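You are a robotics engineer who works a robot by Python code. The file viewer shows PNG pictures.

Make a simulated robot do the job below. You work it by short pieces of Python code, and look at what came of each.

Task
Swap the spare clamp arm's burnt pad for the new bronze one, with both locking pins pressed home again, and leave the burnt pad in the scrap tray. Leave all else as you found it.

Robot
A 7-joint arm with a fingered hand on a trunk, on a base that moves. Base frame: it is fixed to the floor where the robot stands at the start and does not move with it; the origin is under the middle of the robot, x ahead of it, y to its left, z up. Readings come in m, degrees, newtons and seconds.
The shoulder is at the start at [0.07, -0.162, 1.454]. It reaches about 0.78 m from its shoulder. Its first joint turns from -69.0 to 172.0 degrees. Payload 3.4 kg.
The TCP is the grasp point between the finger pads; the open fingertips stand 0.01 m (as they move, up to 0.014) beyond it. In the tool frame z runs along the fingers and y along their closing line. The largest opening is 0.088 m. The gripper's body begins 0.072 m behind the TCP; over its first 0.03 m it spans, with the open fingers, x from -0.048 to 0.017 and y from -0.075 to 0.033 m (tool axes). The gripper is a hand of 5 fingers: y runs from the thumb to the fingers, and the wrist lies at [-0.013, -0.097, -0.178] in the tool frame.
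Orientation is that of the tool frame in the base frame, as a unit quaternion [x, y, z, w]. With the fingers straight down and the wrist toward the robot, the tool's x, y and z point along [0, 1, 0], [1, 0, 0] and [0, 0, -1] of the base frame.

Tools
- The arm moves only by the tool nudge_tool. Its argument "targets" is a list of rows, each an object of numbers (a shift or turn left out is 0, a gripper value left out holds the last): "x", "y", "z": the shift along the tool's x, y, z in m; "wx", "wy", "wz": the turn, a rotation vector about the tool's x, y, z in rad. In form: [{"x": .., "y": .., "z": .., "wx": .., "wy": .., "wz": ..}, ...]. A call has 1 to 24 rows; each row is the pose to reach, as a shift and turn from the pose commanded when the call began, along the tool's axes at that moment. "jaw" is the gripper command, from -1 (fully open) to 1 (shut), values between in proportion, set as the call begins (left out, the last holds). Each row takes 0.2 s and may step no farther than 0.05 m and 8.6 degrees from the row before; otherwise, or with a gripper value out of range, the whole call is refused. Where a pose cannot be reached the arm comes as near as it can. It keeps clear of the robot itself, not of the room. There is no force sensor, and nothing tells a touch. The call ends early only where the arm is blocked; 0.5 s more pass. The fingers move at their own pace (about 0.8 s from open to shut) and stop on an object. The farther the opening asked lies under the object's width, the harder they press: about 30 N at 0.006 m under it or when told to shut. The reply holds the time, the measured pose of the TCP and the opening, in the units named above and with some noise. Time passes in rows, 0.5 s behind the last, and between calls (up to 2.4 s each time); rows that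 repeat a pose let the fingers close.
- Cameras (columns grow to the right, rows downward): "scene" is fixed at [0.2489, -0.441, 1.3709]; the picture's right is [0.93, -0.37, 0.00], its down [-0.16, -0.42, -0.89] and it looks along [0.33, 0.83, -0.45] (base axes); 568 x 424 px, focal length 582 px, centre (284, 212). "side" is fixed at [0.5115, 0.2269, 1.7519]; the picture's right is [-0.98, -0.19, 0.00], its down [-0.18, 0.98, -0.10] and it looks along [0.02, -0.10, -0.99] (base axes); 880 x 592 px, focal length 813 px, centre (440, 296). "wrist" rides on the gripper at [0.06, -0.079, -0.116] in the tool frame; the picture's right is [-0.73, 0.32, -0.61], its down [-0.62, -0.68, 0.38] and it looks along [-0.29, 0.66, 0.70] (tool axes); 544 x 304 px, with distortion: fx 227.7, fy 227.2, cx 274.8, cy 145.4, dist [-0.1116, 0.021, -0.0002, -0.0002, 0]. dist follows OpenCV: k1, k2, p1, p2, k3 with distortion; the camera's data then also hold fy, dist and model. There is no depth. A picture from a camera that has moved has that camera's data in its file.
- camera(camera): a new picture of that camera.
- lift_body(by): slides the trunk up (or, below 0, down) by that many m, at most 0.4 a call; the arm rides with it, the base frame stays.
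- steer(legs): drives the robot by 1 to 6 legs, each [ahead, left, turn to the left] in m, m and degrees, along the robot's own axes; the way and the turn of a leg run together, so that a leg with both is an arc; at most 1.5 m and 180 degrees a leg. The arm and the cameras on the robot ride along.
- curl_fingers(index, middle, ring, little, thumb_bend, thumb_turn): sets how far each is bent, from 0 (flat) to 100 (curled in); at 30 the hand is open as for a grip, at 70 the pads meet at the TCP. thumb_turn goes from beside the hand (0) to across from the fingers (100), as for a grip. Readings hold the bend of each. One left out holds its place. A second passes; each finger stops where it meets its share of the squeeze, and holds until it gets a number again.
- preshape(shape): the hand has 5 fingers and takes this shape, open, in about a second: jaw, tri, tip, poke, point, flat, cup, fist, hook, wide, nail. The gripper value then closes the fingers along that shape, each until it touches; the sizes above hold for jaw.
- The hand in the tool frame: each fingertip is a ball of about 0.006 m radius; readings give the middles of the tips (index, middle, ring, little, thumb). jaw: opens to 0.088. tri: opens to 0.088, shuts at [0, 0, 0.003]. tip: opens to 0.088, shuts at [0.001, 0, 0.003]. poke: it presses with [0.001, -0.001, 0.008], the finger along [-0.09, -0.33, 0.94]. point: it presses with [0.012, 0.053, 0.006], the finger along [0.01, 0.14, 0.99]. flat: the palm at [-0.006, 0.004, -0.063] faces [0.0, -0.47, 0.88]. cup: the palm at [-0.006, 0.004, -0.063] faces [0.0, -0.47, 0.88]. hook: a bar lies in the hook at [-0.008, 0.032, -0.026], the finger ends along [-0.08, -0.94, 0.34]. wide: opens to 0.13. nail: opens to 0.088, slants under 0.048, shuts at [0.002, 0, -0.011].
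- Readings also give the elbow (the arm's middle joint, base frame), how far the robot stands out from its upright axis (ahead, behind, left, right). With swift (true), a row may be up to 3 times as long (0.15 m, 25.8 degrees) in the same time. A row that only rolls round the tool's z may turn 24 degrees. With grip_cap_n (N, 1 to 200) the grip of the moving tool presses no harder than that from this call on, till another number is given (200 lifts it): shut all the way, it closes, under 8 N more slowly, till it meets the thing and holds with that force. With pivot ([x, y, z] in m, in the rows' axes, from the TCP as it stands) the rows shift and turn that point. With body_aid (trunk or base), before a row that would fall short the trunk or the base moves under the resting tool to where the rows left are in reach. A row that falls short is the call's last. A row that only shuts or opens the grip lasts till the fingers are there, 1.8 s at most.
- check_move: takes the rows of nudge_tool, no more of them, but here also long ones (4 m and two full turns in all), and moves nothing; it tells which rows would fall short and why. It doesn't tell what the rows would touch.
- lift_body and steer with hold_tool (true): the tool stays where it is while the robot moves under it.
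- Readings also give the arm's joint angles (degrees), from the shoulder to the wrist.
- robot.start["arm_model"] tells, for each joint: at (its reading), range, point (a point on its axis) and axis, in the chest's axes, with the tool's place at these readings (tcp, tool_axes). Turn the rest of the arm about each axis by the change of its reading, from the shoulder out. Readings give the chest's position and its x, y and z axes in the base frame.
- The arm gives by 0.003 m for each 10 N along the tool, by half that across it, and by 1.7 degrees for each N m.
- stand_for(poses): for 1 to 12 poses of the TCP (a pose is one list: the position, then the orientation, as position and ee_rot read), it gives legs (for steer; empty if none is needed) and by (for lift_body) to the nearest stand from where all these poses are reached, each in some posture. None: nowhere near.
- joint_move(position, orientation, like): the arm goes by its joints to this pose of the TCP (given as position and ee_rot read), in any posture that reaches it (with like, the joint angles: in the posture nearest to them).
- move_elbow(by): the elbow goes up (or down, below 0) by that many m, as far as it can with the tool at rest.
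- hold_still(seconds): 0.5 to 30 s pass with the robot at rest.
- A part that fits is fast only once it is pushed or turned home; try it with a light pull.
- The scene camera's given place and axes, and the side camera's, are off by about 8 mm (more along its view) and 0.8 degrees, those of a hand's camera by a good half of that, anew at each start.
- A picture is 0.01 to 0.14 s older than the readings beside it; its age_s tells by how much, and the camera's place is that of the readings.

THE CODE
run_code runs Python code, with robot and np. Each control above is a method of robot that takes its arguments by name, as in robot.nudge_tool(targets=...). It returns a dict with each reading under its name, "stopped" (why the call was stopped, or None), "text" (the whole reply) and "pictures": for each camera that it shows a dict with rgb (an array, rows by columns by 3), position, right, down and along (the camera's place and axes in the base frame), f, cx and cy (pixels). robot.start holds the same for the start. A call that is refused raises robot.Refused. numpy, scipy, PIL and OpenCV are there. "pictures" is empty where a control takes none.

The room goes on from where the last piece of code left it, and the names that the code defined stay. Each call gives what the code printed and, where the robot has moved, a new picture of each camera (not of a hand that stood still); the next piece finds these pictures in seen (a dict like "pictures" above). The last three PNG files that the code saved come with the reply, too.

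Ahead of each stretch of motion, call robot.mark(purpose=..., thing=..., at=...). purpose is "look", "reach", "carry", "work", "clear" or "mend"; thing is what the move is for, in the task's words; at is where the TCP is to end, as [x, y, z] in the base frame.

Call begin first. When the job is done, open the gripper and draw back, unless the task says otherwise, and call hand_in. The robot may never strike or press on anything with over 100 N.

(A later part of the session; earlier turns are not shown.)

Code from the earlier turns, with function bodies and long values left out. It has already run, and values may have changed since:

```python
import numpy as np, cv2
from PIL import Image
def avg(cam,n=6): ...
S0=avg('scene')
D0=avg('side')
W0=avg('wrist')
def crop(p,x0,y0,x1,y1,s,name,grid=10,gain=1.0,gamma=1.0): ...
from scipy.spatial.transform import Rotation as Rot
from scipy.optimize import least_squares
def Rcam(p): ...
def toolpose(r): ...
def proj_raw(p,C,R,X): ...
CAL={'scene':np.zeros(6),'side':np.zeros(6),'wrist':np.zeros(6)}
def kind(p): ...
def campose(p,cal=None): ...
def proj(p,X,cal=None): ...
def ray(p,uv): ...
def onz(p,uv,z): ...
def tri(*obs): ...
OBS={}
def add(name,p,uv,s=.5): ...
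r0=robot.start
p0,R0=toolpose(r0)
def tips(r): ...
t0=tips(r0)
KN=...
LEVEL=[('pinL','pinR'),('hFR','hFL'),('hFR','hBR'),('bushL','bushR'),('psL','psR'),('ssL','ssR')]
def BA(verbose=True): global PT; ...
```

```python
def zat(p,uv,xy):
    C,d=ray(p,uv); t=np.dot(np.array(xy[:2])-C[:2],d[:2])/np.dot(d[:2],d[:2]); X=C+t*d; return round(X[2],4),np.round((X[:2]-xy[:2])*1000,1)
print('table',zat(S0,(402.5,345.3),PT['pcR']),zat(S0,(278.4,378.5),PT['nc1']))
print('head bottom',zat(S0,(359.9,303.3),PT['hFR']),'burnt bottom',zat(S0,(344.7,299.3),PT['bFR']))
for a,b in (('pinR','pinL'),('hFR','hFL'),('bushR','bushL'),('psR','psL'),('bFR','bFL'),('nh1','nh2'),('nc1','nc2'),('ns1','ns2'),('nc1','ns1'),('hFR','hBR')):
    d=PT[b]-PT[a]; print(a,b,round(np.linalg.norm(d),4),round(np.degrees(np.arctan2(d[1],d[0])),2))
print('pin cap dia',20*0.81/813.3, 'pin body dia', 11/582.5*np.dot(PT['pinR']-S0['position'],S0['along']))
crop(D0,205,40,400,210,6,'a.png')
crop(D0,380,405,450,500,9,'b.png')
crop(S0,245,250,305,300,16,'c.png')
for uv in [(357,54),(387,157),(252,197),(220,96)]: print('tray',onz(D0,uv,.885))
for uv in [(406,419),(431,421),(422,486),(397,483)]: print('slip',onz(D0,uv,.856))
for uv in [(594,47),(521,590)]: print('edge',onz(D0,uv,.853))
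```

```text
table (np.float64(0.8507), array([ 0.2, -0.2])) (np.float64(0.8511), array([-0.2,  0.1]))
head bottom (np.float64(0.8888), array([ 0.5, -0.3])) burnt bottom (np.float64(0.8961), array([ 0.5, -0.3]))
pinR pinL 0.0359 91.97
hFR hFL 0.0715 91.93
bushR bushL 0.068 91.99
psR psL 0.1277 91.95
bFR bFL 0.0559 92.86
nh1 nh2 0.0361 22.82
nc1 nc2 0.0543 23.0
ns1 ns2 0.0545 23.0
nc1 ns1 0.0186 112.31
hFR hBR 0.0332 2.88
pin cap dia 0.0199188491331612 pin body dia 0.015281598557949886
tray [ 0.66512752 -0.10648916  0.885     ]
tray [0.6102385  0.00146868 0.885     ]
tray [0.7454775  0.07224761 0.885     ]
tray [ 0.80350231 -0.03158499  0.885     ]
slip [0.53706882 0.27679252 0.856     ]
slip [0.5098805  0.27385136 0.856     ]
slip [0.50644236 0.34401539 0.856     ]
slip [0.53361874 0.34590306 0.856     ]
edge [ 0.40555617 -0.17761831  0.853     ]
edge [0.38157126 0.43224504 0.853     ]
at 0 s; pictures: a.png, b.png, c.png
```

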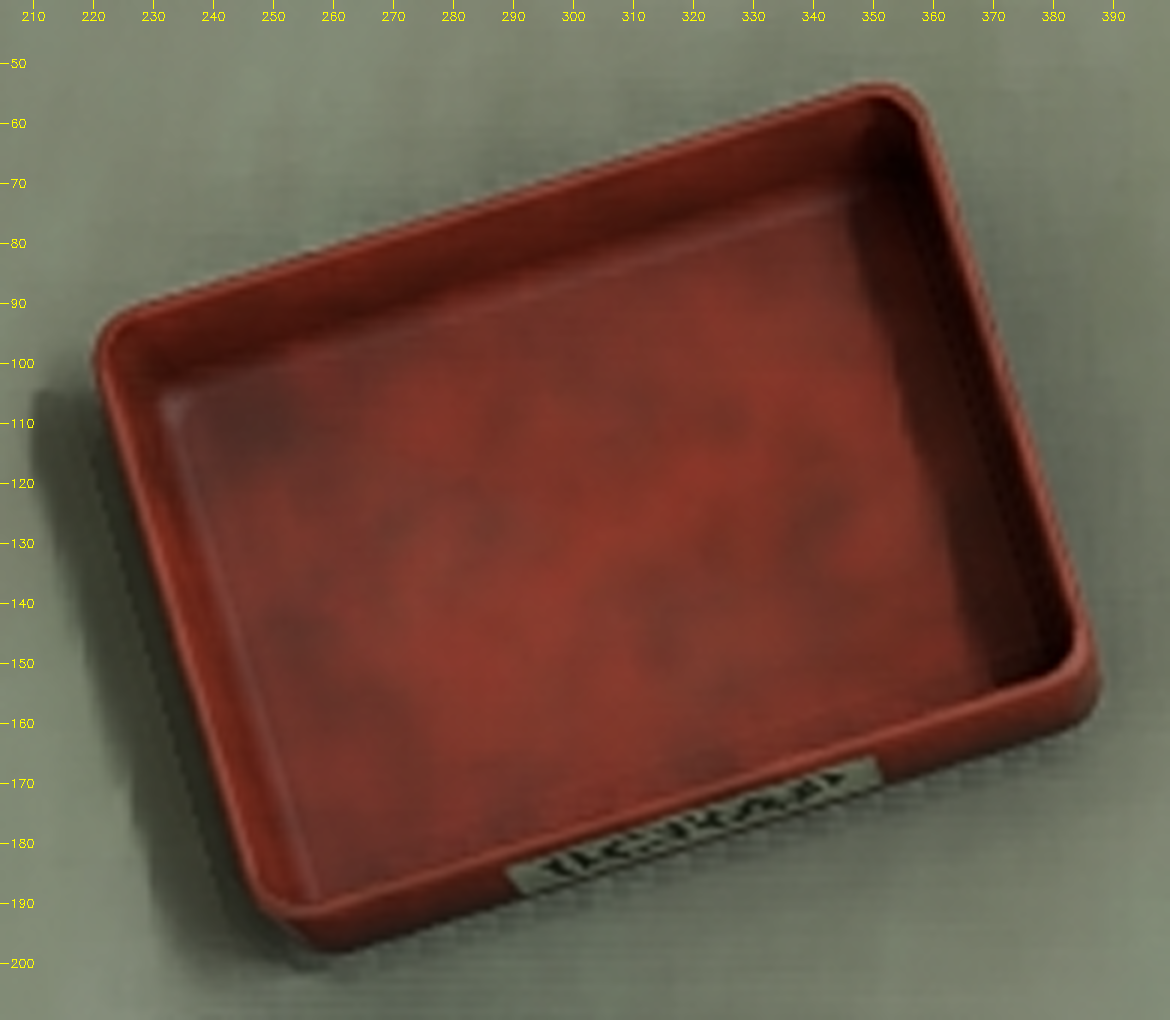

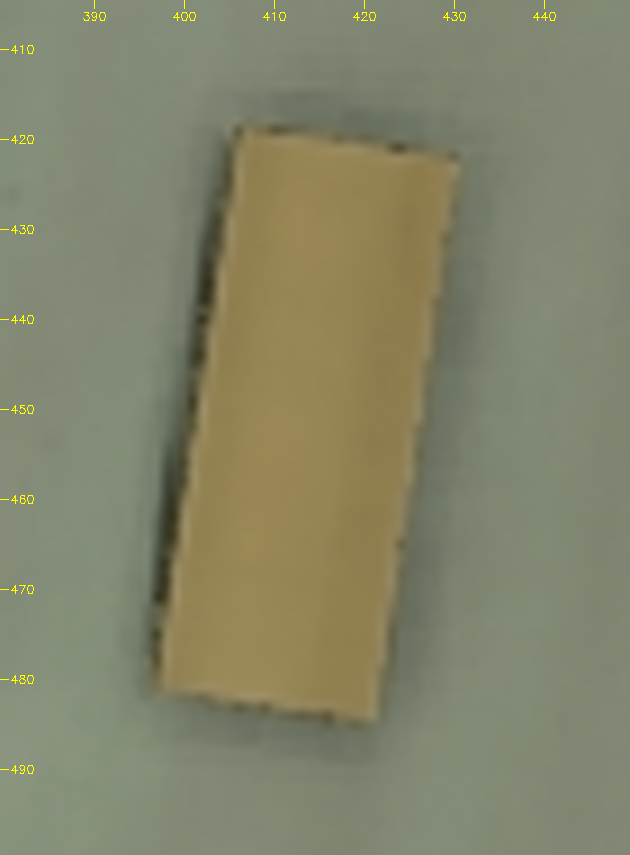

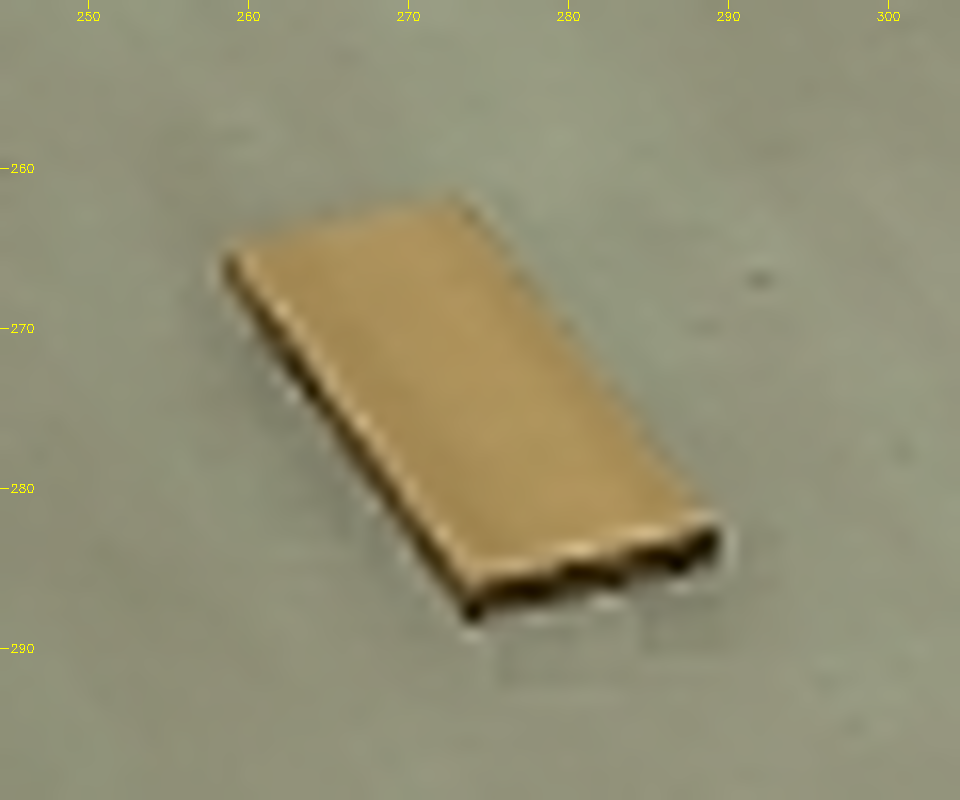

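```python
AM=robot.start['arm_model']
at=np.radians(AM['at']); rng=np.radians(AM['range']); JP=np.array(AM['point']); JA=np.array(AM['axis']); JA/=np.linalg.norm(JA,axis=1)[:,None]
T0=np.array(AM['tcp']); RT0=np.array(AM['tool_axes']).T
def fk(q):
    R=np.eye(3); t=np.zeros(3); pts=[];axs=[]
    for i in range(7):
        pts.append(R@JP[i]+t); axs.append(R@JA[i])
        Ri=Rot.from_rotvec(JA[i]*(q[i]-at[i])).as_matrix()
        t=R@(JP[i]-Ri@JP[i])+t; R=R@Ri
    return R@T0+t,R@RT0,np.array(pts),np.array(axs)
def ori(head,tilt=0,lean=0):
    # head: azimuth of tool y; tilt: fingers swing toward tool +x; lean: fingers swing toward tool +y
    h=np.radians(head); y=np.array([np.cos(h),np.sin(h),0]); z=np.array([0,0,-1.]); x=np.cross(y,z)
    return np.array([x,y,z]).T@Rot.from_euler('y',tilt,degrees=True).as_matrix()@Rot.from_euler('x',-lean,degrees=True).as_matrix()
def ik(p,R,stand,q0=None):
    bx,by,bh,cz=stand; Rb=Rot.from_euler('z',bh,degrees=True).as_matrix()
    pc=Rb.T@(np.array(p)-[bx,by,cz]); Rc=Rb.T@R
    mid=rng.mean(1); half=(rng[:,1]-rng[:,0])/2
    q=np.array(q0 if q0 is not None else np.radians([30,25,-20,80,0,-10,0]))
    for it in range(120):
        t,Rr,pts,axs=fk(q)
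        e=np.r_[pc-t,.3*Rot.from_matrix(Rc@Rr.T).as_rotvec()]
        J=np.vstack([np.cross(axs,t-pts).T,.3*axs.T])
        Ji=J.T@np.linalg.inv(J@J.T+1e-4*np.eye(6))
        u=(q-mid)/half; g=-.15*u**3 if it<90 else 0*u
        dq=Ji@e+(np.eye(7)-Ji@J)@g
        dq*=min(1,.3/max(1e-9,np.abs(dq).max()))
        q=np.clip(q+dq,rng[:,0],rng[:,1])
    marg=np.degrees(np.minimum(q-rng[:,0],rng[:,1]-q).min())
    return q,np.linalg.norm(e),marg,Rb@pts[3]+[bx,by,cz]
def poses(th): return dict(pinR=([.6036,.164,.937],ori(0)),pinLup=([.6024,.2,1.0],ori(0)),pad=([.582,.181,.906],ori(-88,th)),padout=([.53,.18,.906],ori(-88,th)),tray=([.69,-.01,.875],ori(-70,th)),new=([.468,.103,.862],ori(23,th)))
import itertools
for th in (0,25):
  for st in [(0.08,.3,0,1.33),(0.08,.42,0,1.33),(0.1,.42,-20,1.33),(0.1,.42,0,1.25),(0.1,.5,-20,1.28),(0.1,.36,15,1.28),(0.1,.36,0,1.4)]:
    print(th,st,{k:(round(e*1000),round(m)) for k,(p,R) in poses(th).items() for q,e,m,el in [ik(p,R,st)]})
  print(robot.stand_for(poses=[list(p)+list(Rot.from_matrix(R).as_quat()) for p,R in poses(th).values()]))
```

```text
0 (0.08, 0.3, 0, 1.33) {'pinR': (0, 14), 'pinLup': (0, 8), 'pad': (88, 0), 'padout': (112, 0), 'tray': (0, 21), 'new': (0, 36)}
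0 (0.08, 0.42, 0, 1.33) {'pinR': (0, 28), 'pinLup': (0, 20), 'pad': (0, 0), 'padout': (13, 0), 'tray': (30, 22), 'new': (0, 48)}
0 (0.1, 0.42, -20, 1.33) {'pinR': (0, 26), 'pinLup': (0, 19), 'pad': (37, 0), 'padout': (50, 0), 'tray': (70, 16), 'new': (0, 45)}
0 (0.1, 0.42, 0, 1.25) {'pinR': (0, 22), 'pinLup': (0, 14), 'pad': (80, 0), 'padout': (109, 0), 'tray': (0, 21), 'new': (0, 31)}
0 (0.1, 0.5, -20, 1.28) {'pinR': (0, 29), 'pinLup': (0, 23), 'pad': (23, 0), 'padout': (43, 0), 'tray': (77, 0), 'new': (0, 40)}
0 (0.1, 0.36, 15, 1.28) {'pinR': (0, 21), 'pinLup': (0, 11), 'pad': (58, 0), 'padout': (101, 0), 'tray': (0, 24), 'new': (0, 25)}
0 (0.1, 0.36, 0, 1.4) {'pinR': (0, 27), 'pinLup': (0, 16), 'pad': (0, 1), 'padout': (0, 0), 'tray': (42, 4), 'new': (0, 53)}
{'stopped': None, 'text': 'legs: [[0.225, 0.15, 0.0]]\nby: -0.2', 'legs': [[0.225, 0.15, 0.0]], 'by': -0.2, 'pictures': {}}
25 (0.08, 0.3, 0, 1.33) {'pinR': (0, 14), 'pinLup': (0, 8), 'pad': (546, 0), 'padout': (0, 1), 'tray': (0, 25), 'new': (0, 50)}
25 (0.08, 0.42, 0, 1.33) {'pinR': (0, 28), 'pinLup': (0, 20), 'pad': (0, 10), 'padout': (0, 9), 'tray': (0, 35), 'new': (0, 29)}
25 (0.1, 0.42, -20, 1.33) {'pinR': (0, 26), 'pinLup': (0, 19), 'pad': (0, 8), 'padout': (0, 8), 'tray': (17, 6), 'new': (0, 27)}
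25 (0.1, 0.42, 0, 1.25) {'pinR': (0, 22), 'pinLup': (0, 14), 'pad': (0, 2), 'padout': (0, 0), 'tray': (0, 23), 'new': (0, 33)}
25 (0.1, 0.5, -20, 1.28) {'pinR': (0, 29), 'pinLup': (0, 23), 'pad': (0, 6), 'padout': (0, 4), 'tray': (31, 16), 'new': (0, 17)}
25 (0.1, 0.36, 15, 1.28) {'pinR': (0, 21), 'pinLup': (0, 11), 'pad': (0, 2), 'padout': (0, 1), 'tray': (0, 23), 'new': (46, 0)}
25 (0.1, 0.36, 0, 1.4) {'pinR': (0, 27), 'pinLup': (0, 16), 'pad': (587, 0), 'padout': (514, 0), 'tray': (0, 26), 'new': (0, 35)}
{'stopped': None, 'text': 'legs: [[0.15, 0.15, 0.0]]\nby: -0.2', 'legs': [[0.15, 0.15, 0.0]], 'by': -0.2, 'pictures': {}}
at 0 s; pictures: scene, wrist, side
```

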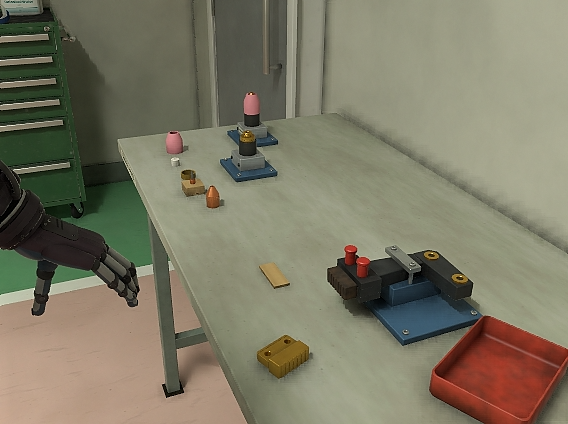

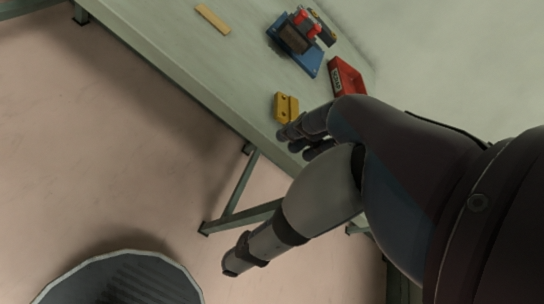

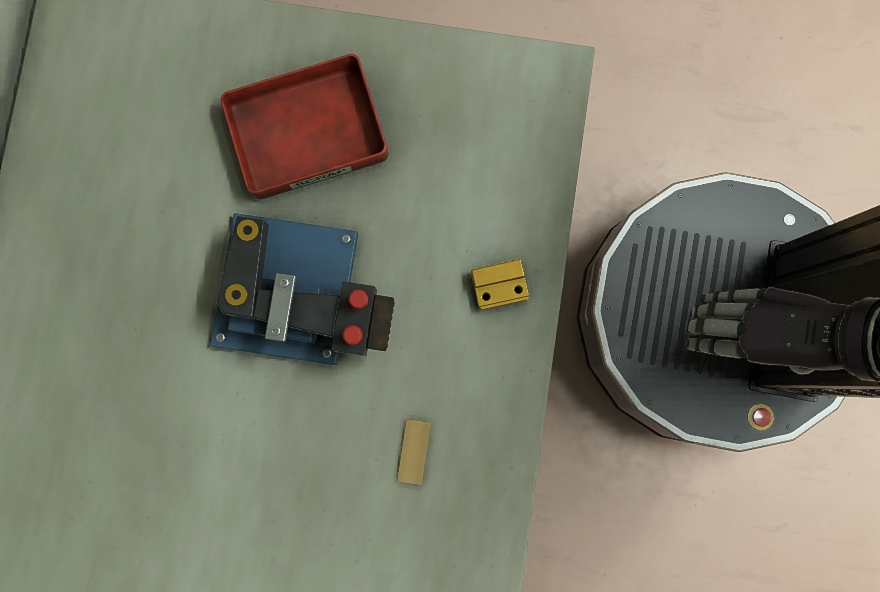

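```python
out=[]
for th in (15,30):
  for st in itertools.product((0.12,0.19),(0.38,0.46,0.54),(-25,0),(1.34,1.42)):
    q=None;row={}
    for k,(p,R) in poses(th).items():
        if k=='new': q=None
        q,e,m,el=ik(p,R,st,q); row[k]=round(m) if e<.002 else -round(e*1000)
    out.append((min(row.values()),th,st,row))
out.sort(key=lambda a:-a[0])
for o in out[:14]: print(o)
```

```text
(18, 30, (0.19, 0.46, 0, 1.42), {'pinR': 41, 'pinLup': 30, 'pad': 18, 'padout': 18, 'tray': 35, 'new': 32})
(18, 30, (0.19, 0.54, 0, 1.34), {'pinR': 42, 'pinLup': 27, 'pad': 18, 'padout': 20, 'tray': 42, 'new': 21})
(15, 30, (0.12, 0.46, 0, 1.34), {'pinR': 33, 'pinLup': 24, 'pad': 15, 'padout': 15, 'tray': 42, 'new': 38})
(15, 30, (0.19, 0.46, 0, 1.34), {'pinR': 31, 'pinLup': 18, 'pad': 15, 'padout': 16, 'tray': 41, 'new': 43})
(14, 15, (0.19, 0.46, 0, 1.42), {'pinR': 41, 'pinLup': 30, 'pad': 14, 'padout': 14, 'tray': 33, 'new': 57})
(14, 30, (0.12, 0.38, 0, 1.42), {'pinR': 31, 'pinLup': 20, 'pad': 14, 'padout': 14, 'tray': 19, 'new': 47})
(14, 30, (0.19, 0.38, 0, 1.42), {'pinR': 30, 'pinLup': 16, 'pad': 14, 'padout': 14, 'tray': 36, 'new': 52})
(14, 30, (0.19, 0.46, -25, 1.34), {'pinR': 27, 'pinLup': 19, 'pad': 14, 'padout': 15, 'tray': 37, 'new': 20})
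(13, 30, (0.19, 0.38, -25, 1.42), {'pinR': 28, 'pinLup': 16, 'pad': 13, 'padout': 15, 'tray': 21, 'new': 26})
(10, 30, (0.12, 0.38, 0, 1.34), {'pinR': 22, 'pinLup': 14, 'pad': 10, 'padout': 10, 'tray': 38, 'new': 32})
(9, 15, (0.19, 0.38, 0, 1.42), {'pinR': 30, 'pinLup': 16, 'pad': 9, 'padout': 9, 'tray': 36, 'new': 60})
(9, 30, (0.19, 0.38, -25, 1.34), {'pinR': 18, 'pinLup': 10, 'pad': 9, 'padout': 12, 'tray': 32, 'new': 31})
(8, 15, (0.19, 0.54, 0, 1.34), {'pinR': 42, 'pinLup': 27, 'pad': 8, 'padout': 8, 'tray': 39, 'new': 46})
(8, 30, (0.19, 0.38, 0, 1.34), {'pinR': 20, 'pinLup': 8, 'pad': 10, 'padout': 11, 'tray': 33, 'new': 53})
at 0 s; pictures: none, as the robot has not moved
```

```python
for n,uv in dict(copper=(213,206),block=(193,194),white=(175,165),pink=(175,151),plate1=(237,182),leg=(173,392)).items(): print(n,np.round(onz(S0,uv,.851 if n!='leg' else 0),3))
for st in [(0.18,.45,0,1.454),(0.18,.45,0,1.40),(0.18,.48,0,1.38),(0.2,.44,0,1.454)]:
    q=None
    print(st)
    for k,(p,R) in poses(25).items():
        q,e,m,el=ik(p,R,st,None if k=='new' else q); print('  ',k,round(e*1000),round(m),np.round(np.degrees(q)),np.round(el,2))
```

```text
copper [0.497 0.598 0.851]
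block [0.473 0.669 0.851]
white [0.47  0.845 0.851]
pink [0.489 0.937 0.851]
plate1 [0.579 0.698 0.851]
leg [0.432 1.01  0.   ]
(0.18, 0.45, 0, 1.454)
   pinR 0 44 [  0.  44. -28.  89.  20. -37.  33.] [0.28 0.08 1.22]
   pinLup 0 32 [  8.  54. -42. 106.  16. -49.  53.] [0.3  0.05 1.26]
   pad 0 18 [ -6.  -5.   9.  85. -45. -54. 105.] [0.25 0.31 1.14]
   padout 0 18 [-15.  -5.   9.  93. -44. -53. 106.] [0.2  0.31 1.15]
   tray 11 10 [ 34.  20.  49.  12. -31.  -6.  53.] [0.42 0.16 1.23]
   new 0 36 [ 12.  50. -67.  40. -11.  45.  80.] [0.31 0.07 1.24]
(0.18, 0.45, 0, 1.4)
   pinR 0 37 [  2.  53. -32. 101.  21. -44.  43.] [0.28 0.05 1.2 ]
   pinLup 0 27 [ 16.  63. -48. 116.  21. -54.  59.] [0.31 0.02 1.25]
   pad 0 16 [ -8.  -7.  10.  99. -41. -62.  95.] [0.24 0.32 1.09]
   padout 0 16 [-18.  -7.   9. 107. -39. -61.  96.] [0.18 0.32 1.1 ]
   tray 0 45 [ 18.  22.  15.  47.  -3. -30.  65.] [0.37 0.17 1.14]
   new 0 46 [ 11.  65. -71.  64.  -6.  35.  82.] [0.29 0.02 1.25]
(0.18, 0.48, 0, 1.38)
   pinR 0 40 [  3.  60. -33. 102.  27. -41.  43.] [0.28 0.06 1.21]
   pinLup 0 28 [ 17.  69. -47. 116.  26. -50.  58.] [0.31 0.04 1.26]
   pad 0 17 [ -7.  -6.  14. 103. -36. -63.  88.] [0.24 0.34 1.07]
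   padout 0 17 [-17.  -6.  14. 111. -34. -62.  89.] [0.19 0.34 1.08]
   tray 0 44 [ 19.  26.  14.  46.   4. -32.  60.] [0.37 0.18 1.13]
   new 0 41 [ 11.  67. -69.  62.  -8.  40.  84.] [0.29 0.04 1.24]
(0.2, 0.44, 0, 1.454)
   pinR 0 43 [ -4.  44. -26.  94.  16. -38.  36.] [0.28 0.07 1.22]
   pinLup 0 30 [  5.  55. -41. 110.  12. -51.  56.] [0.31 0.04 1.26]
   pad 0 17 [-10.  -6.   8.  88. -46. -55. 107.] [0.25 0.31 1.15]
   padout 0 17 [-19.  -6.   7.  95. -45. -53. 108.] [0.2  0.31 1.15]
   tray 0 23 [ 24.  20.  22.  25. -14. -13.  65.] [0.41 0.17 1.2 ]
   new 0 40 [  8.  53. -67.  48.  -7.  41.  77.] [0.31 0.05 1.25]
at 0 s; pictures: none, as the robot has not moved
```

```python
def show(r,keys=('t','position','ee_rot','opening','bend','fingertips','joint angles','robot x, y, heading','chest position','stopped')):
    for k in keys: print(k,':',r.get(k))
robot.mark(purpose='reach',thing='first locking pin',at=[0.6036,0.164,0.937])
r=robot.steer(legs=[[0.19,0.44,0]]); show(r)
r=robot.preshape(shape='tri'); show(r)
```

```text
t : 3.0
position : [0.4165, 0.5941, 0.9851]
ee_rot : [0.703, 0.711, 0.002, -0.001]
opening : 0.0876
bend : [30.0, 30.0, 30.0, 30.0, 30.0, 97.0]
fingertips : [[0.0046, 0.0491, 0.0022], [-0.0091, 0.0497, 0.0026], [-0.0229, 0.0503, -0.0007], [-0.0363, 0.048, -0.0161], [0.0001, -0.0493, 0.0013]]
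joint angles : [-11.5, -6.2, -65.5, 97.4, -46.1, -80.8, 63.5]
robot x, y, heading : [0.1867, 0.4482, 0.4]
chest position : [0.1868, 0.4451, 1.4529]
stopped : None
t : 3.9
position : [0.418, 0.5951, 0.9844]
ee_rot : [0.704, 0.711, 0.002, -0.001]
opening : 0.0862
bend : [31.0, 30.0, 93.0, 92.0, 30.0, 97.0]
fingertips : [[0.0072, 0.0488, 0.002], [-0.0068, 0.0498, 0.0031], [-0.0206, -0.0065, -0.0441], [-0.0317, -0.0075, -0.047], [0.0001, -0.0493, 0.0013]]
joint angles : [-11.5, -6.2, -65.5, 97.4, -46.1, -80.8, 63.5]
robot x, y, heading : [0.1867, 0.4483, 0.4]
chest position : [0.1892, 0.448, 1.4527]
stopped : None
at 4 s; pictures: scene, wrist, side
```

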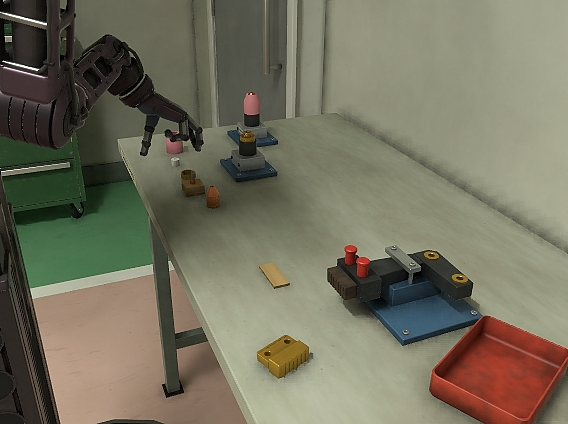

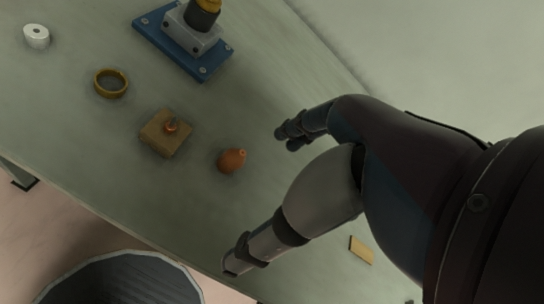

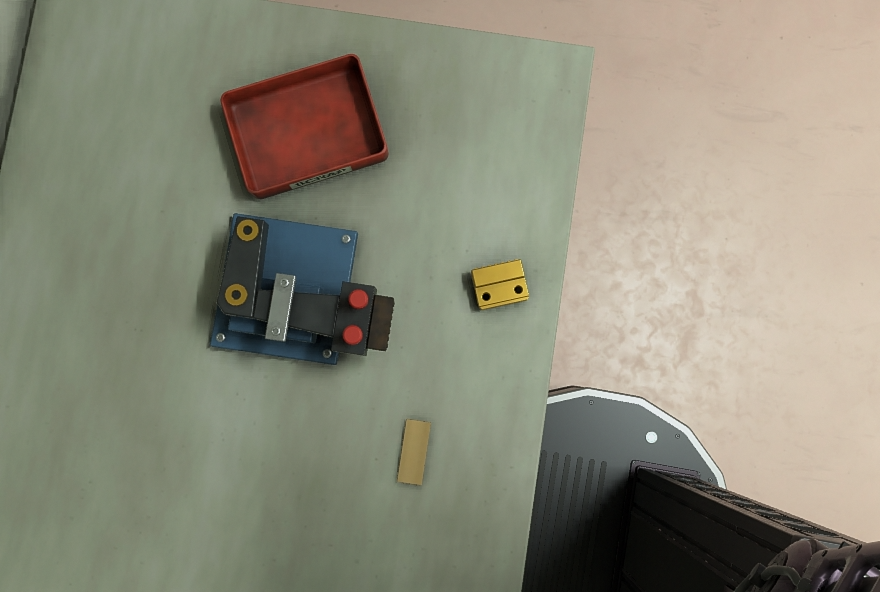

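```python
from scipy.spatial.transform import Slerp
from scipy.interpolate import PchipInterpolator
LOG=[]
def now(n=4):
    ps=[];qs=[]
    for i in range(n):
        r=robot.camera(camera='wrist'); ps.append(r['position']); qs.append(r['ee_rot'])
    return np.mean(ps,0),Rot.from_quat(qs).mean().as_matrix(),r
rr=robot.camera(camera='wrist'); print([k for k in rr])
CMD=list(toolpose(r))
def mkrows(path):
    p0,R0=CMD; rows=[]
    for p,R in path:
        d=R0.T@(np.array(p)-p0); w=Rot.from_matrix(R0.T@R).as_rotvec()
        rows.append(dict(x=float(d[0]),y=float(d[1]),z=float(d[2]),wx=float(w[0]),wy=float(w[1]),wz=float(w[2])))
    return rows
def plan(wps,v=.04,w=7.,ease=True,nmin=1):
    ps=[CMD[0]]+[np.array(p,float) for p,R in wps]; Rs=[CMD[1]]
    for p,R in wps: Rs.append(Rs[-1] if R is None else R)
    c=[max(np.linalg.norm(ps[i+1]-ps[i])/v,np.degrees(Rot.from_matrix(Rs[i].T@Rs[i+1]).magnitude())/w,1e-4) for i in range(len(wps))]
    s=np.r_[0,np.cumsum(c)]; L=s[-1]
    fp=PchipInterpolator(s,np.array(ps)) if len(ps)>2 else (lambda t: ps[0]+(ps[1]-ps[0])*t/L)
    fr=Slerp(s,Rot.from_matrix(Rs))
    n=max(nmin,int(np.ceil(L-1e-6))+(2 if ease and L>2.5 else 0))
    while True:
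        wt=np.ones(n)
        if ease and n>=5: wt[0]=.45; wt[1]=.85; wt[-1]=.35; wt[-2]=.75
        ts=np.minimum(np.cumsum(wt)/wt.sum()*L,L)
        path=[(np.array(fp(t)),fr(t).as_matrix()) for t in ts]
        pp=[tuple(CMD)]+path
        ok=all(np.linalg.norm(a[0]-b[0])<.049 and np.degrees(Rot.from_matrix(a[1].T@b[1]).magnitude())<8.5 for a,b in zip(pp,pp[1:]))
        if ok: return path
        n+=1
def run(path,**kw):
    global last
    r=robot.nudge_tool(targets=mkrows(path),**kw); last=r
    CMD[0],CMD[1]=np.array(path[-1][0]),path[-1][1]
    p,R=toolpose(r)
    print('t',r['t'],'pos',np.round(p,4),'err mm',np.round((p-CMD[0])*1000,1),'rot err',np.round(np.degrees(Rot.from_matrix(R@CMD[1].T).as_rotvec()),1),'open',r['opening'],'stopped',r['stopped'],'q',r['joint angles'])
    LOG.append((CMD[0].copy(),CMD[1].copy(),r)); return r
def go(*wps,v=.04,w=7.,ease=True,nmin=1,**kw): return run(plan(wps,v,w,ease,nmin),**kw)
def chk(*wps,**kw): print(robot.check_move(targets=mkrows(plan(wps,**kw)))['text'])
def jw(o): return float(np.clip(1-2*o/.088,-1,1))
RP=ori(2)
chk(([.56,.33,1.005],RP),([.6024,.2001,.982],RP))
robot.mark(purpose='reach',thing='left locking pin',at=[0.6024,0.2001,0.937])
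r=go(([.56,.33,1.005],RP),([.6024,.2001,.982],RP),jaw=jw(.046)); print(r['text'])
```

```text
['stopped', 'text', 'taken', 'pictures']
every row is in reach
fingertips at the last pose, as now bent (base frame): [[0.651, 0.21, 0.981], [0.653, 0.196, 0.98], [0.597, 0.18, 1.027], [0.595, 0.17, 1.03], [0.552, 0.199, 0.982]]
t 7.8 pos [0.6029 0.2026 0.9826] err mm [0.5 2.5 0.6] rot err [-0.1  0.2  0.1] open 0.0449 stopped None q [-4.6, 41.2, -21.2, 104.7, 17.3, -50.8, 31.5]
t: 7.8
position: [0.6029, 0.2026, 0.9826]
ee_rot: [0.694, 0.72, -0.002, -0.001]
opening: 0.0449
shape: tri
bend: [49.0, 49.0, 95.0, 96.0, 51.0, 100.0]
fingertips: [[0.0072, 0.0291, 0.0031], [-0.0072, 0.029, 0.0029], [-0.0207, -0.0067, -0.0467], [-0.0299, -0.0075, -0.052], [-0.0001, -0.0301, 0.0022]]
joint angles: [-4.6, 41.2, -21.2, 104.7, 17.3, -50.8, 31.5]
elbow: [0.269, 0.0908, 1.2153]
joints allow a turn about the tool's z of: [70.0, -210.0]
trunk travel left (down, up): [-0.94, 0.0]
robot x, y, heading: [0.1867, 0.4483, 0.4]
stands out: [0.47, 0.261, 0.261, 0.435]
chest position: [0.1884, 0.4449, 1.454]
chest axes: [[1.0, 0.0093, -0.0001], [-0.0093, 1.0, 0.0019], [0.0001, -0.0019, 1.0]]
at 8 s; pictures: scene, wrist, side
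```

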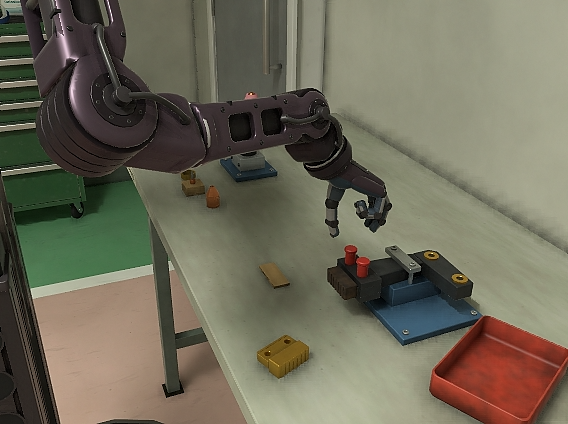

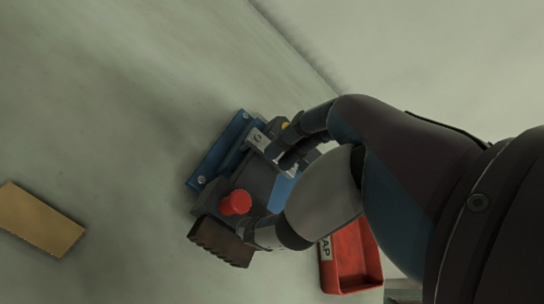

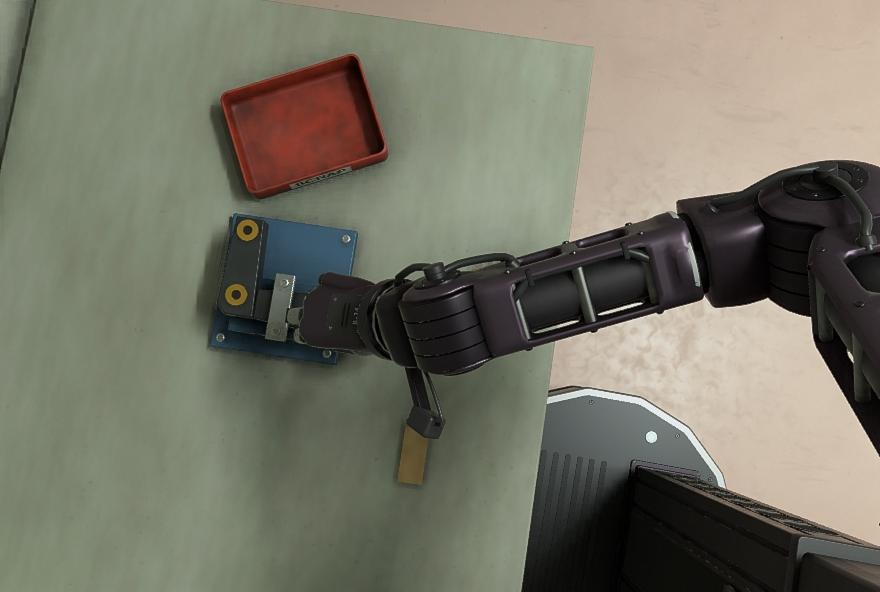

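```python
# nominal mount of wrist camera in the tool frame, from the start readings
def avg(cam,n=6):
    ims=[];ps=[];Rs=[]
    for i in range(n):
        p=robot.camera(camera=cam)['pictures'][cam]; ims.append(p['rgb'].astype(float)); ps.append(p['position']); Rs.append(Rcam(p))
    q=dict(p); q['rgb']=np.clip(np.mean(ims,0)+.5,0,255).astype(np.uint8)
    q['position']=np.mean(ps,0); M=Rot.from_matrix(Rs).mean().as_matrix(); q['right'],q['down'],q['along']=M.T; q['sd']=np.std(ps,0)
    return q
S1=avg('scene');D1=avg('side');W1=avg('wrist',8); r1=last
print(W1['position'],W1['sd'],seen['wrist']['position'])
for W,rr in ((W0,r0),(W1,r1)):
    p,R=toolpose(rr); print(R.T@(W['position']-p),np.round(R.T@Rcam(W),4).tolist())
def crop(p,x0,y0,x1,y1,s,name,grid=10,gain=1.0,gamma=1.0,pts=None,segs=None):
    a=p['rgb'][y0:y1,x0:x1].astype(float)
    a=(np.clip(a*gain/255,0,1)**gamma*255).astype(np.uint8)
    im=cv2.resize(a,None,fx=s,fy=s,interpolation=cv2.INTER_CUBIC)
    for x in range((x0//grid+1)*grid,x1,grid):
        X=int((x-x0+.5)*s); cv2.line(im,(X,0),(X,8),(255,255,0),1); cv2.putText(im,str(x),(X-12,20),0,.4,(255,255,0),1)
    for y in range((y0//grid+1)*grid,y1,grid):
        Y=int((y-y0+.5)*s); cv2.line(im,(0,Y),(8,Y),(255,255,0),1); cv2.putText(im,str(y),(10,Y+4),0,.4,(255,255,0),1)
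    f=lambda X:tuple(int(round(v)) for v in (proj(p,X)[0]-[x0,y0]+.5)*s)
    if pts is not None:
        for X in pts: cv2.drawMarker(im,f(X),(0,255,255),cv2.MARKER_CROSS,9,1)
    if segs is not None:
        for a,b in segs: cv2.line(im,f(a),f(b),(0,255,0),1,cv2.LINE_AA)
    Image.fromarray(im).save(name)
t1=tips(r1)
crop(W1,175,100,325,275,7,'a.png',gamma=.65,pts=list(PT.values())+list(t1))
crop(S1,310,175,410,275,11,'b.png',gamma=.65,pts=list(t1))
crop(D1,270,260,390,370,9,'c.png',gamma=.65,pts=list(t1)+[CMD[0]+CMD[1]@R0.T@(PT['hs']-p0)])
```

```text
[0.5217 0.259  1.1   ] [0.00000000e+00 5.55111512e-17 2.22044605e-16] [0.5217 0.259  1.1   ]
[ 0.0605313  -0.0805     -0.11702923] [[-0.7249, -0.6243, -0.2912], [0.3225, -0.6811, 0.6574], [-0.6087, 0.3826, 0.695]]
[ 0.05919034 -0.07957219 -0.11714065] [[-0.7252, -0.6251, -0.2888], [0.3235, -0.6795, 0.6585], [-0.6078, 0.3841, 0.695]]
at 8 s; pictures: a.png, b.png, c.png
```

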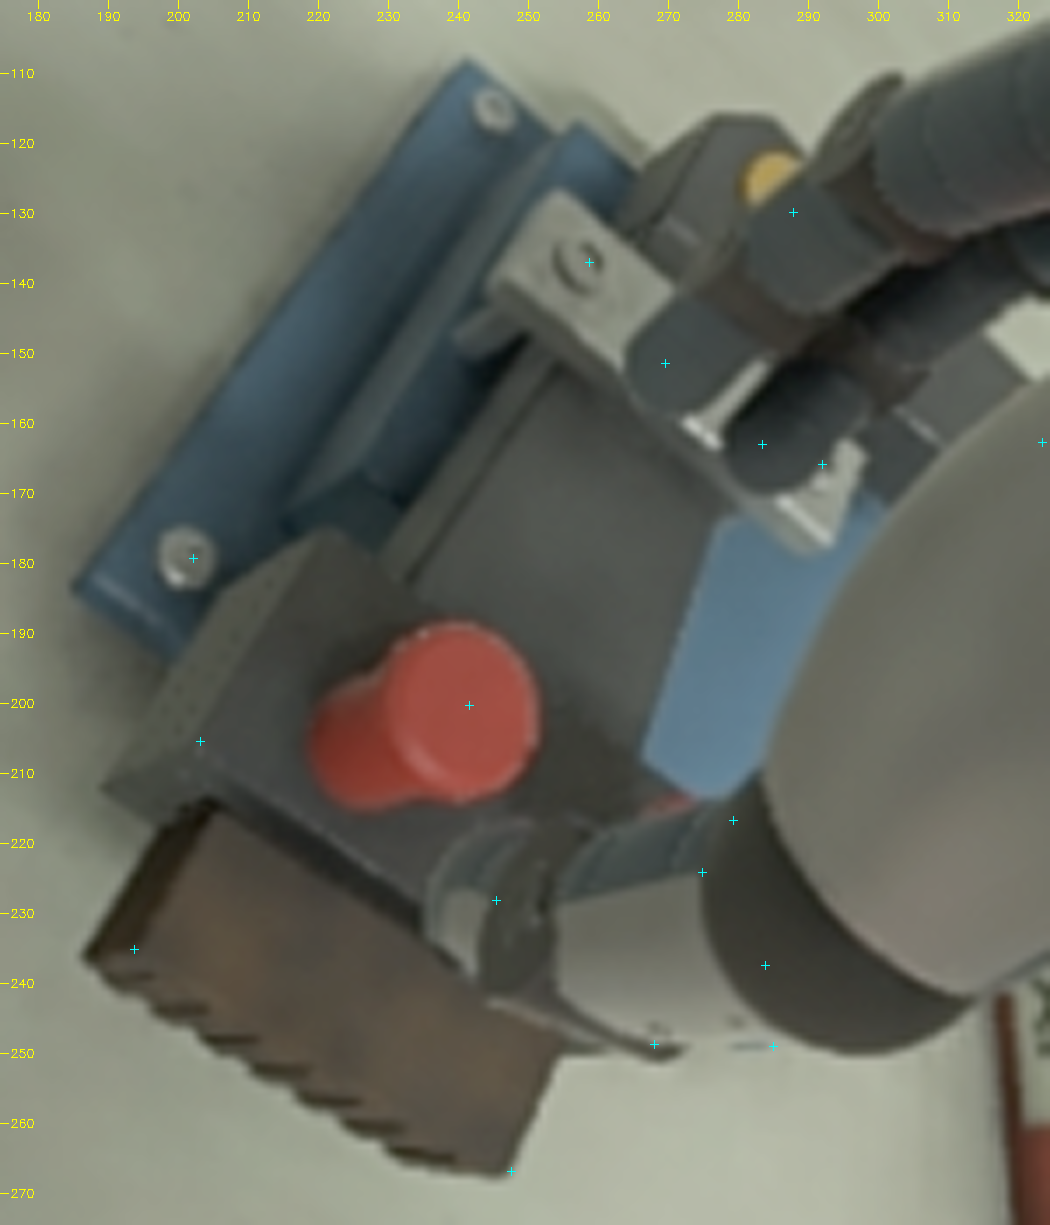

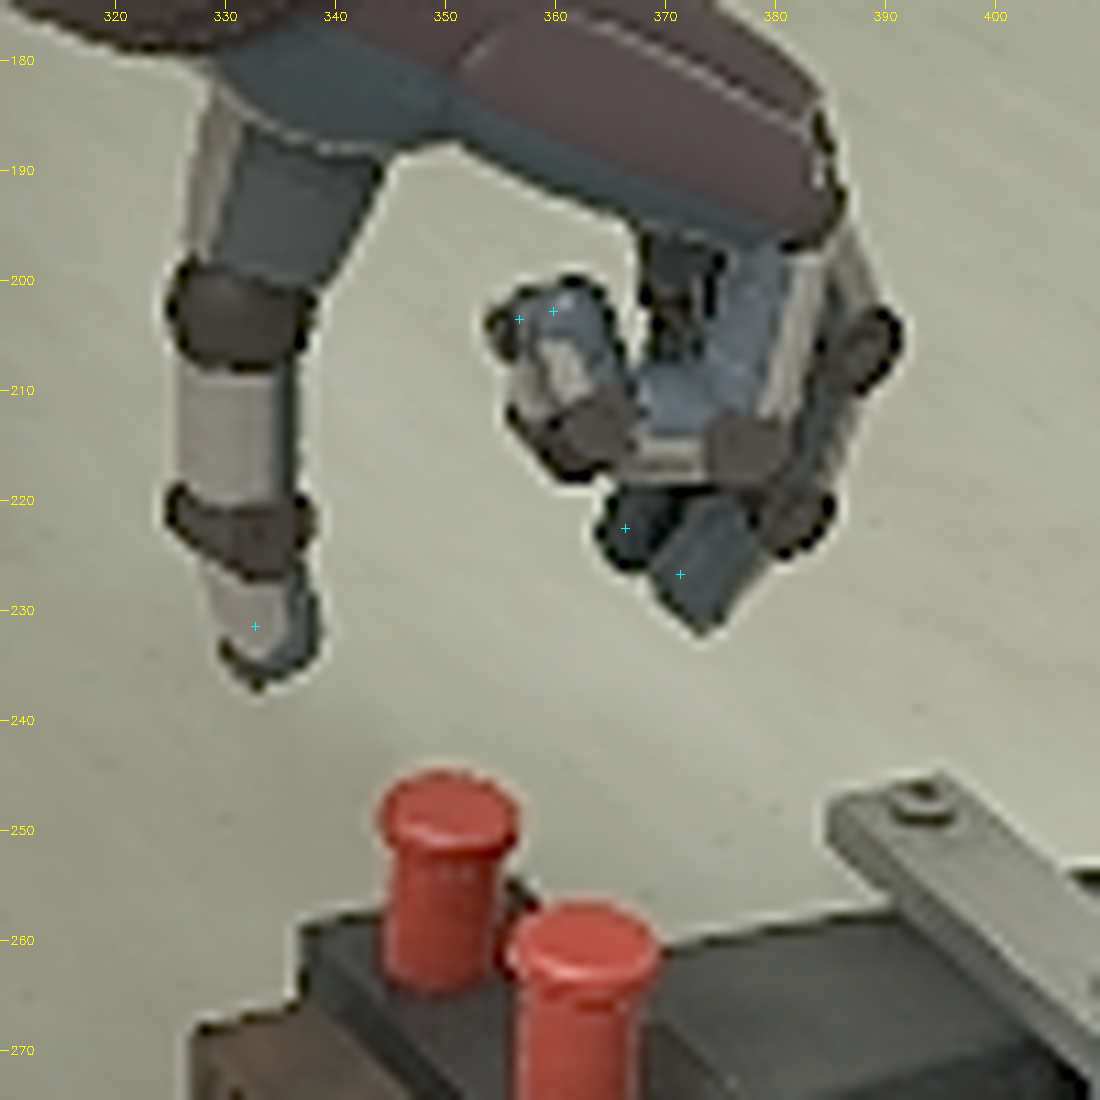

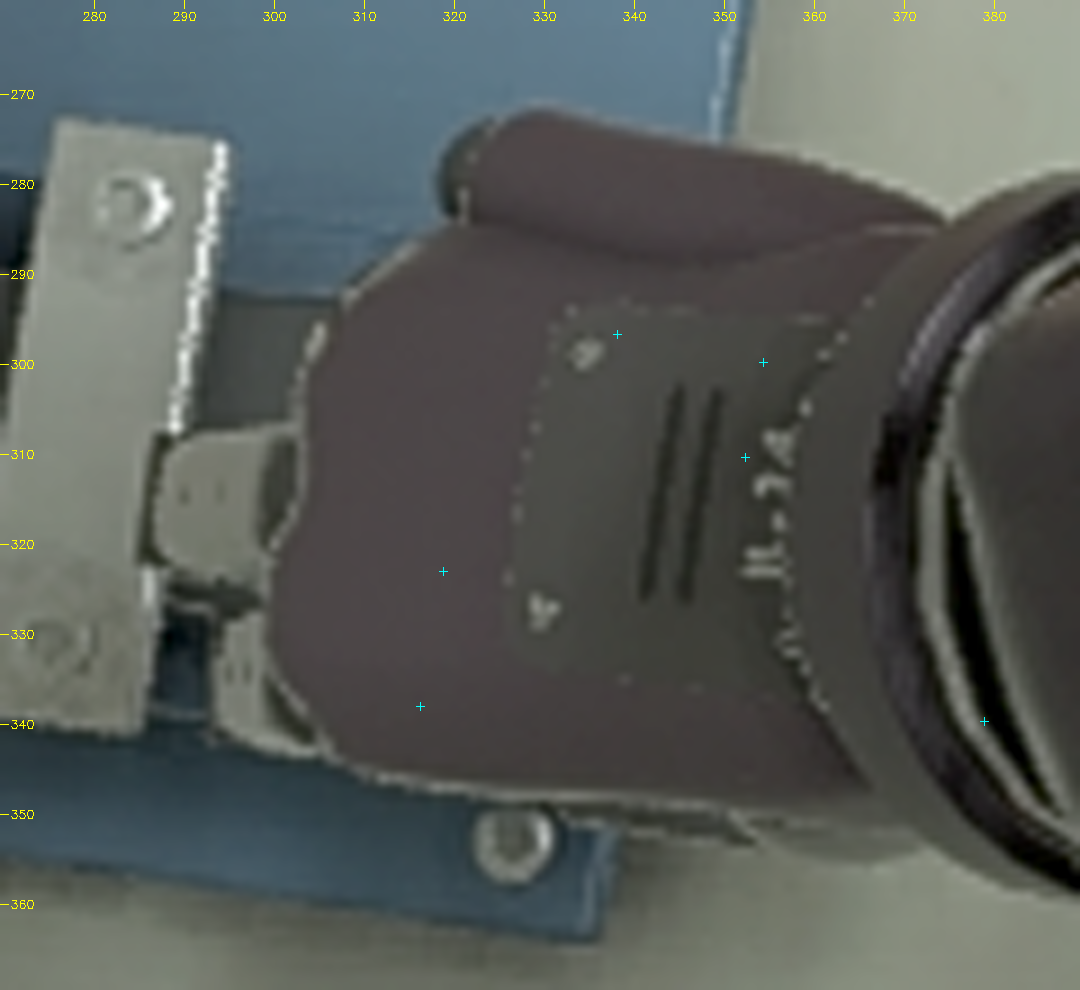

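```python
MS=[]
def addms(r):
    W=r['pictures'].get('wrist') if r.get('pictures') else None
    if W is None: W=robot.camera(camera='wrist')['pictures']['wrist']
    p,R=toolpose(r); MS.append((R.T@(W['position']-p),R.T@Rcam(W)))
    global MP,MR
    MP=np.clip(np.mean([m[0] for m in MS],0),[.0595,-.0795,-.1165],[.0605,-.0785,-.1155]); MR=Rot.from_matrix([m[1] for m in MS]).mean().as_matrix()
addms(r0); addms(r1)
def tool(W):
    R=Rcam(W)@MR.T; return np.array(W['position'])-R@MP,R
print(MP,tool(W0)[0],tool(W1)[0],list(r1['pictures']))
TOBS={}   # points fixed on the tool: name -> (picture, wrist picture, uv, s)
TOBS['hs']=[(S0,W0,np.array((73.0,234.8)),.6),(D0,W0,np.array((792.1,314.9)),.5),(D1,W1,np.array((334.7,298.8)),.5)]
OBS.pop('hs')
def ft(r,i): return np.array(r['fingertips'][i])
KN=[(S0,W0,ft(r0,4),(38,309.3),1.),(D0,W0,ft(r0,0),(692.5,344.1),1.5),(W0,W0,ft(r0,0),(281.2,135.2),1.),(W0,W0,ft(r0,1),(293.8,146.2),1.),(W0,W0,ft(r0,2),(308.2,154.5),1.),
    (W1,W1,ft(r1,0),(270.5,151.8),1.),(W1,W1,ft(r1,1),(284.5,163.1),1.),(S1,W1,ft(r1,4),(333.8,232.0),.8),(S1,W1,ft(r1,0),(367.1,223.1),.8)]
add('pinL',W1,(240.6,201.1));add('psL',W1,(201.2,178.9));add('ssL',W1,(257.8,137.2));add('bFL',W1,(193.1,235.9),1.5)
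TP={'hs':np.array([-.025,0,-.097])}
def BA(verbose=True):
    global PT,TP
    names=[n for n in OBS if len(OBS[n])>1]; tn=list(TOBS)
    x0=np.concatenate([CAL['scene'],CAL['side'],CAL['wrist']]+[tri(*[(p,uv) for p,uv,s in OBS[n]]) for n in names]+[TP[n] for n in tn])
    o0=18+3*len(names)
    def w(W,X): p,R=tool(W); return p+R@X
    KW=[(p,w(W,X),np.array(uv),s) for p,W,X,uv,s in KN]
    def f(x):
        cal={'scene':x[:6],'side':x[6:12],'wrist':x[12:18]}; res=[]
        for k,m in (('scene',1),('side',1),('wrist',.55)):
            res+=list(cal[k][:3]/(m*np.array([.004,.004,.007])))+list(cal[k][3:]/(m*np.radians(.5)))
        X={n:x[18+3*i:21+3*i] for i,n in enumerate(names)}
        for n in names:
            for p,uv,s in OBS[n]: res+=list((proj(p,X[n],cal)[0]-uv)/s)
        for i,n in enumerate(tn):
            for p,W,uv,s in TOBS[n]: res+=list((proj(p,w(W,x[o0+3*i:o0+3*i+3]),cal)[0]-uv)/s)
        for p,Xk,uv,s in KW: res+=list((proj(p,Xk,cal)[0]-uv)/s)
        for a,b in LEVEL: res.append((X[a][2]-X[b][2])/.0003)
        return np.array(res)
    o=least_squares(f,x0,loss='soft_l1',x_scale=.01); x=o.x
    CAL.update({'scene':x[:6],'side':x[6:12],'wrist':x[12:18]})
    PT={n:x[18+3*i:21+3*i] for i,n in enumerate(names)}; TP={n:x[o0+3*i:o0+3*i+3] for i,n in enumerate(tn)}
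    cov=np.linalg.inv(o.jac.T@o.jac); sd=np.sqrt(np.diag(cov))
    if verbose:
        for k in CAL: print(k,np.round(CAL[k][:3]*1000,1),np.round(np.degrees(CAL[k][3:]),2))
        for i,n in enumerate(names): print(n,np.round(PT[n],4),np.round(sd[18+3*i:21+3*i]*1000,1),[np.round(proj(p,PT[n])[0]-uv,1).tolist() for p,uv,s in OBS[n]])
        for n in tn: print(n,np.round(TP[n],4),[np.round(proj(p,w(W,TP[n]))[0]-uv,1).tolist() for p,W,uv,s in TOBS[n]])
        print('known',[(kind(p),np.round(proj(p,Xk)[0]-uv,1).tolist()) for p,Xk,uv,s in KW])
BA()
```

```text
[ 0.05986082 -0.0795     -0.1165    ] [0.23009378 0.14619573 0.98484733] [0.60295475 0.20210536 0.98322464] []
scene [ -1.4  -0.  -10.7] [ 0.11 -0.2  -0.46]
side [ 2.  -0.3 -0.3] [-0.16  0.1   0.05]
wrist [3.5 0.1 0.6] [-0.11  0.09 -0.22]
pinL [0.6012 0.2006 0.9486] [0.7 0.5 0.9] [[0.1, 0.0], [0.3, -0.1], [-0.1, -0.2], [0.0, -0.1]]
pinR [0.6025 0.1649 0.9487] [0.7 0.7 0.9] [[0.1, 0.1], [0.1, -0.0], [-0.2, -0.2]]
hFR [0.5919 0.1467 0.9234] [0.8 0.8 1.1] [[-0.1, -0.4], [-0.0, -0.2]]
hFL [0.5896 0.2182 0.9234] [0.8 0.7 1.1] [[0.4, -0.1], [0.2, 0.1]]
hBR [0.6251 0.1483 0.9235] [0.8 0.8 1.1] [[0.1, 0.6], [-0.0, 0.2]]
bFR [0.5712 0.1539 0.9153] [0.8 0.7 1.2] [[-0.2, 0.0], [-0.1, -0.1]]
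bFL [0.5684 0.2096 0.9161] [0.8 0.7 1.2] [[-0.3, -0.0], [-0.2, -0.2], [-0.5, -0.1]]
bushL [0.7301 0.1816 0.9209] [1.  0.7 1.2] [[0.0, 0.1], [-0.0, 0.1], [0.1, 0.0]]
bushR [0.7324 0.1136 0.9209] [1.  0.8 1.2] [[0.1, -0.0], [0.1, 0.1], [0.2, -0.0]]
ssL [0.6807 0.2108 0.9287] [0.8 0.6 1.1] [[-0.0, 0.4], [0.0, 0.2], [0.2, -0.1]]
ssR [0.6821 0.1606 0.9287] [0.9 0.8 1.1] [[-0.3, -0.1], [-0.1, -0.2]]
psR [0.6384 0.0955 0.8659] [0.9 0.8 1.2] [[0.2, -0.1], [0.2, 0.1], [0.1, -0.0]]
pcR [0.6286 0.0847 0.8614] [0.9 0.8 1.3] [[-0.1, 0.0], [-0.0, -0.0]]
nh1 [0.4419 0.1161 0.8684] [0.8 0.8 1.1] [[0.2, -0.1], [0.1, 0.0], [-0.1, 0.1]]
nh2 [0.4751 0.1301 0.8685] [0.8 0.8 1.1] [[0.2, -0.2], [0.1, 0.0], [-0.1, 0.3]]
nc1 [0.4456 0.0837 0.873 ] [0.8 0.8 1.2] [[-0.4, -0.0], [-0.2, -0.1]]
nc2 [0.4955 0.1049 0.8725] [0.8 0.8 1.2] [[0.0, -0.0], [0.0, 0.0]]
ns1 [0.4385 0.1009 0.8726] [0.8 0.8 1.2] [[0.2, 0.0], [0.1, 0.1]]
ns2 [0.4886 0.1221 0.8726] [0.8 0.8 1.2] [[-0.2, 0.0], [-0.1, -0.1]]
psL [0.6345 0.2233 0.866 ] [0.9 0.7 1.2] [[-0.3, 0.1], [-0.3, 0.2], [0.1, 0.3]]
hs [-0.0237  0.0019 -0.0979] [[0.0, -0.0], [-0.0, 0.2], [0.0, -0.2]]
known [('scene', [-0.5, 1.2]), ('side', [0.2, -0.7]), ('wrist', [0.7, 0.5]), ('wrist', [-0.1, -0.2]), ('wrist', [-0.2, -0.1]), ('wrist', [-0.0, -0.4]), ('wrist', [-0.2, 0.0]), ('scene', [-0.1, -0.3]), ('scene', [0.2, -0.4])]
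at 8 s; pictures: none, as the robot has not moved
```

```python
CMD[0],CMD[1]=tool(W1)
def wp(): return robot.camera(camera='wrist')['pictures']['wrist']
def state(r=None,pr=True):
    W=wp(); p,R=tool(W)
    if pr: print('true',np.round(p,4),'off cmd mm',np.round((p-CMD[0])*1000,1),'deg',np.round(np.degrees(Rot.from_matrix(R@CMD[1].T).as_rotvec()),2))
    return p,R
gL=np.array([.6012,.2006,.940])
r=go((gL+[0,0,.022],RP),(gL,RP),v=.016); state(); addms(r)
r=run([(gL,RP)],jaw=1); state(); addms(r); print(r['fingertips'],r['bend'])
S2=avg('scene',4);W2=avg('wrist',4); r2=r
crop(S2,315,205,405,295,12,'a.png',gamma=.65,pts=list(tips(r)))
crop(W2,195,120,325,260,8,'b.png',gamma=.65,pts=list(tips(r)))
```

```text
t 9.1 pos [0.602  0.1995 0.9395] err mm [ 0.8 -1.1 -0.5] rot err [-0.2  0.1 -0.1] open 0.0449 stopped None q [-4.5, 37.5, -22.7, 95.3, 14.7, -42.9, 30.0]
true [0.6016 0.2008 0.939 ] off cmd mm [ 0.4  0.2 -1. ] deg [-0.08 -0.03 -0.2 ]
t 11.4 pos [0.5975 0.2012 0.9384] err mm [-3.7  0.6 -1.6] rot err [-0.   0.2 -0.1] open 0.0049 stopped None q [-4.7, 37.5, -22.8, 95.3, 14.7, -42.9, 30.1]
true [0.5994 0.2015 0.9384] off cmd mm [-1.8  0.9 -1.6] deg [ 0.09  0.24 -0.11]
[[0.0112, 0.0051, 0.003], [-0.0097, -0.0002, -0.0008], [-0.0213, -0.0061, -0.0492], [-0.0303, -0.0067, -0.0555], [-0.0017, -0.0057, 0.0]] [69.0, 73.0, 97.0, 99.0, 66.0, 100.0]
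at 11 s; pictures: scene, wrist, side, a.png, b.png
```

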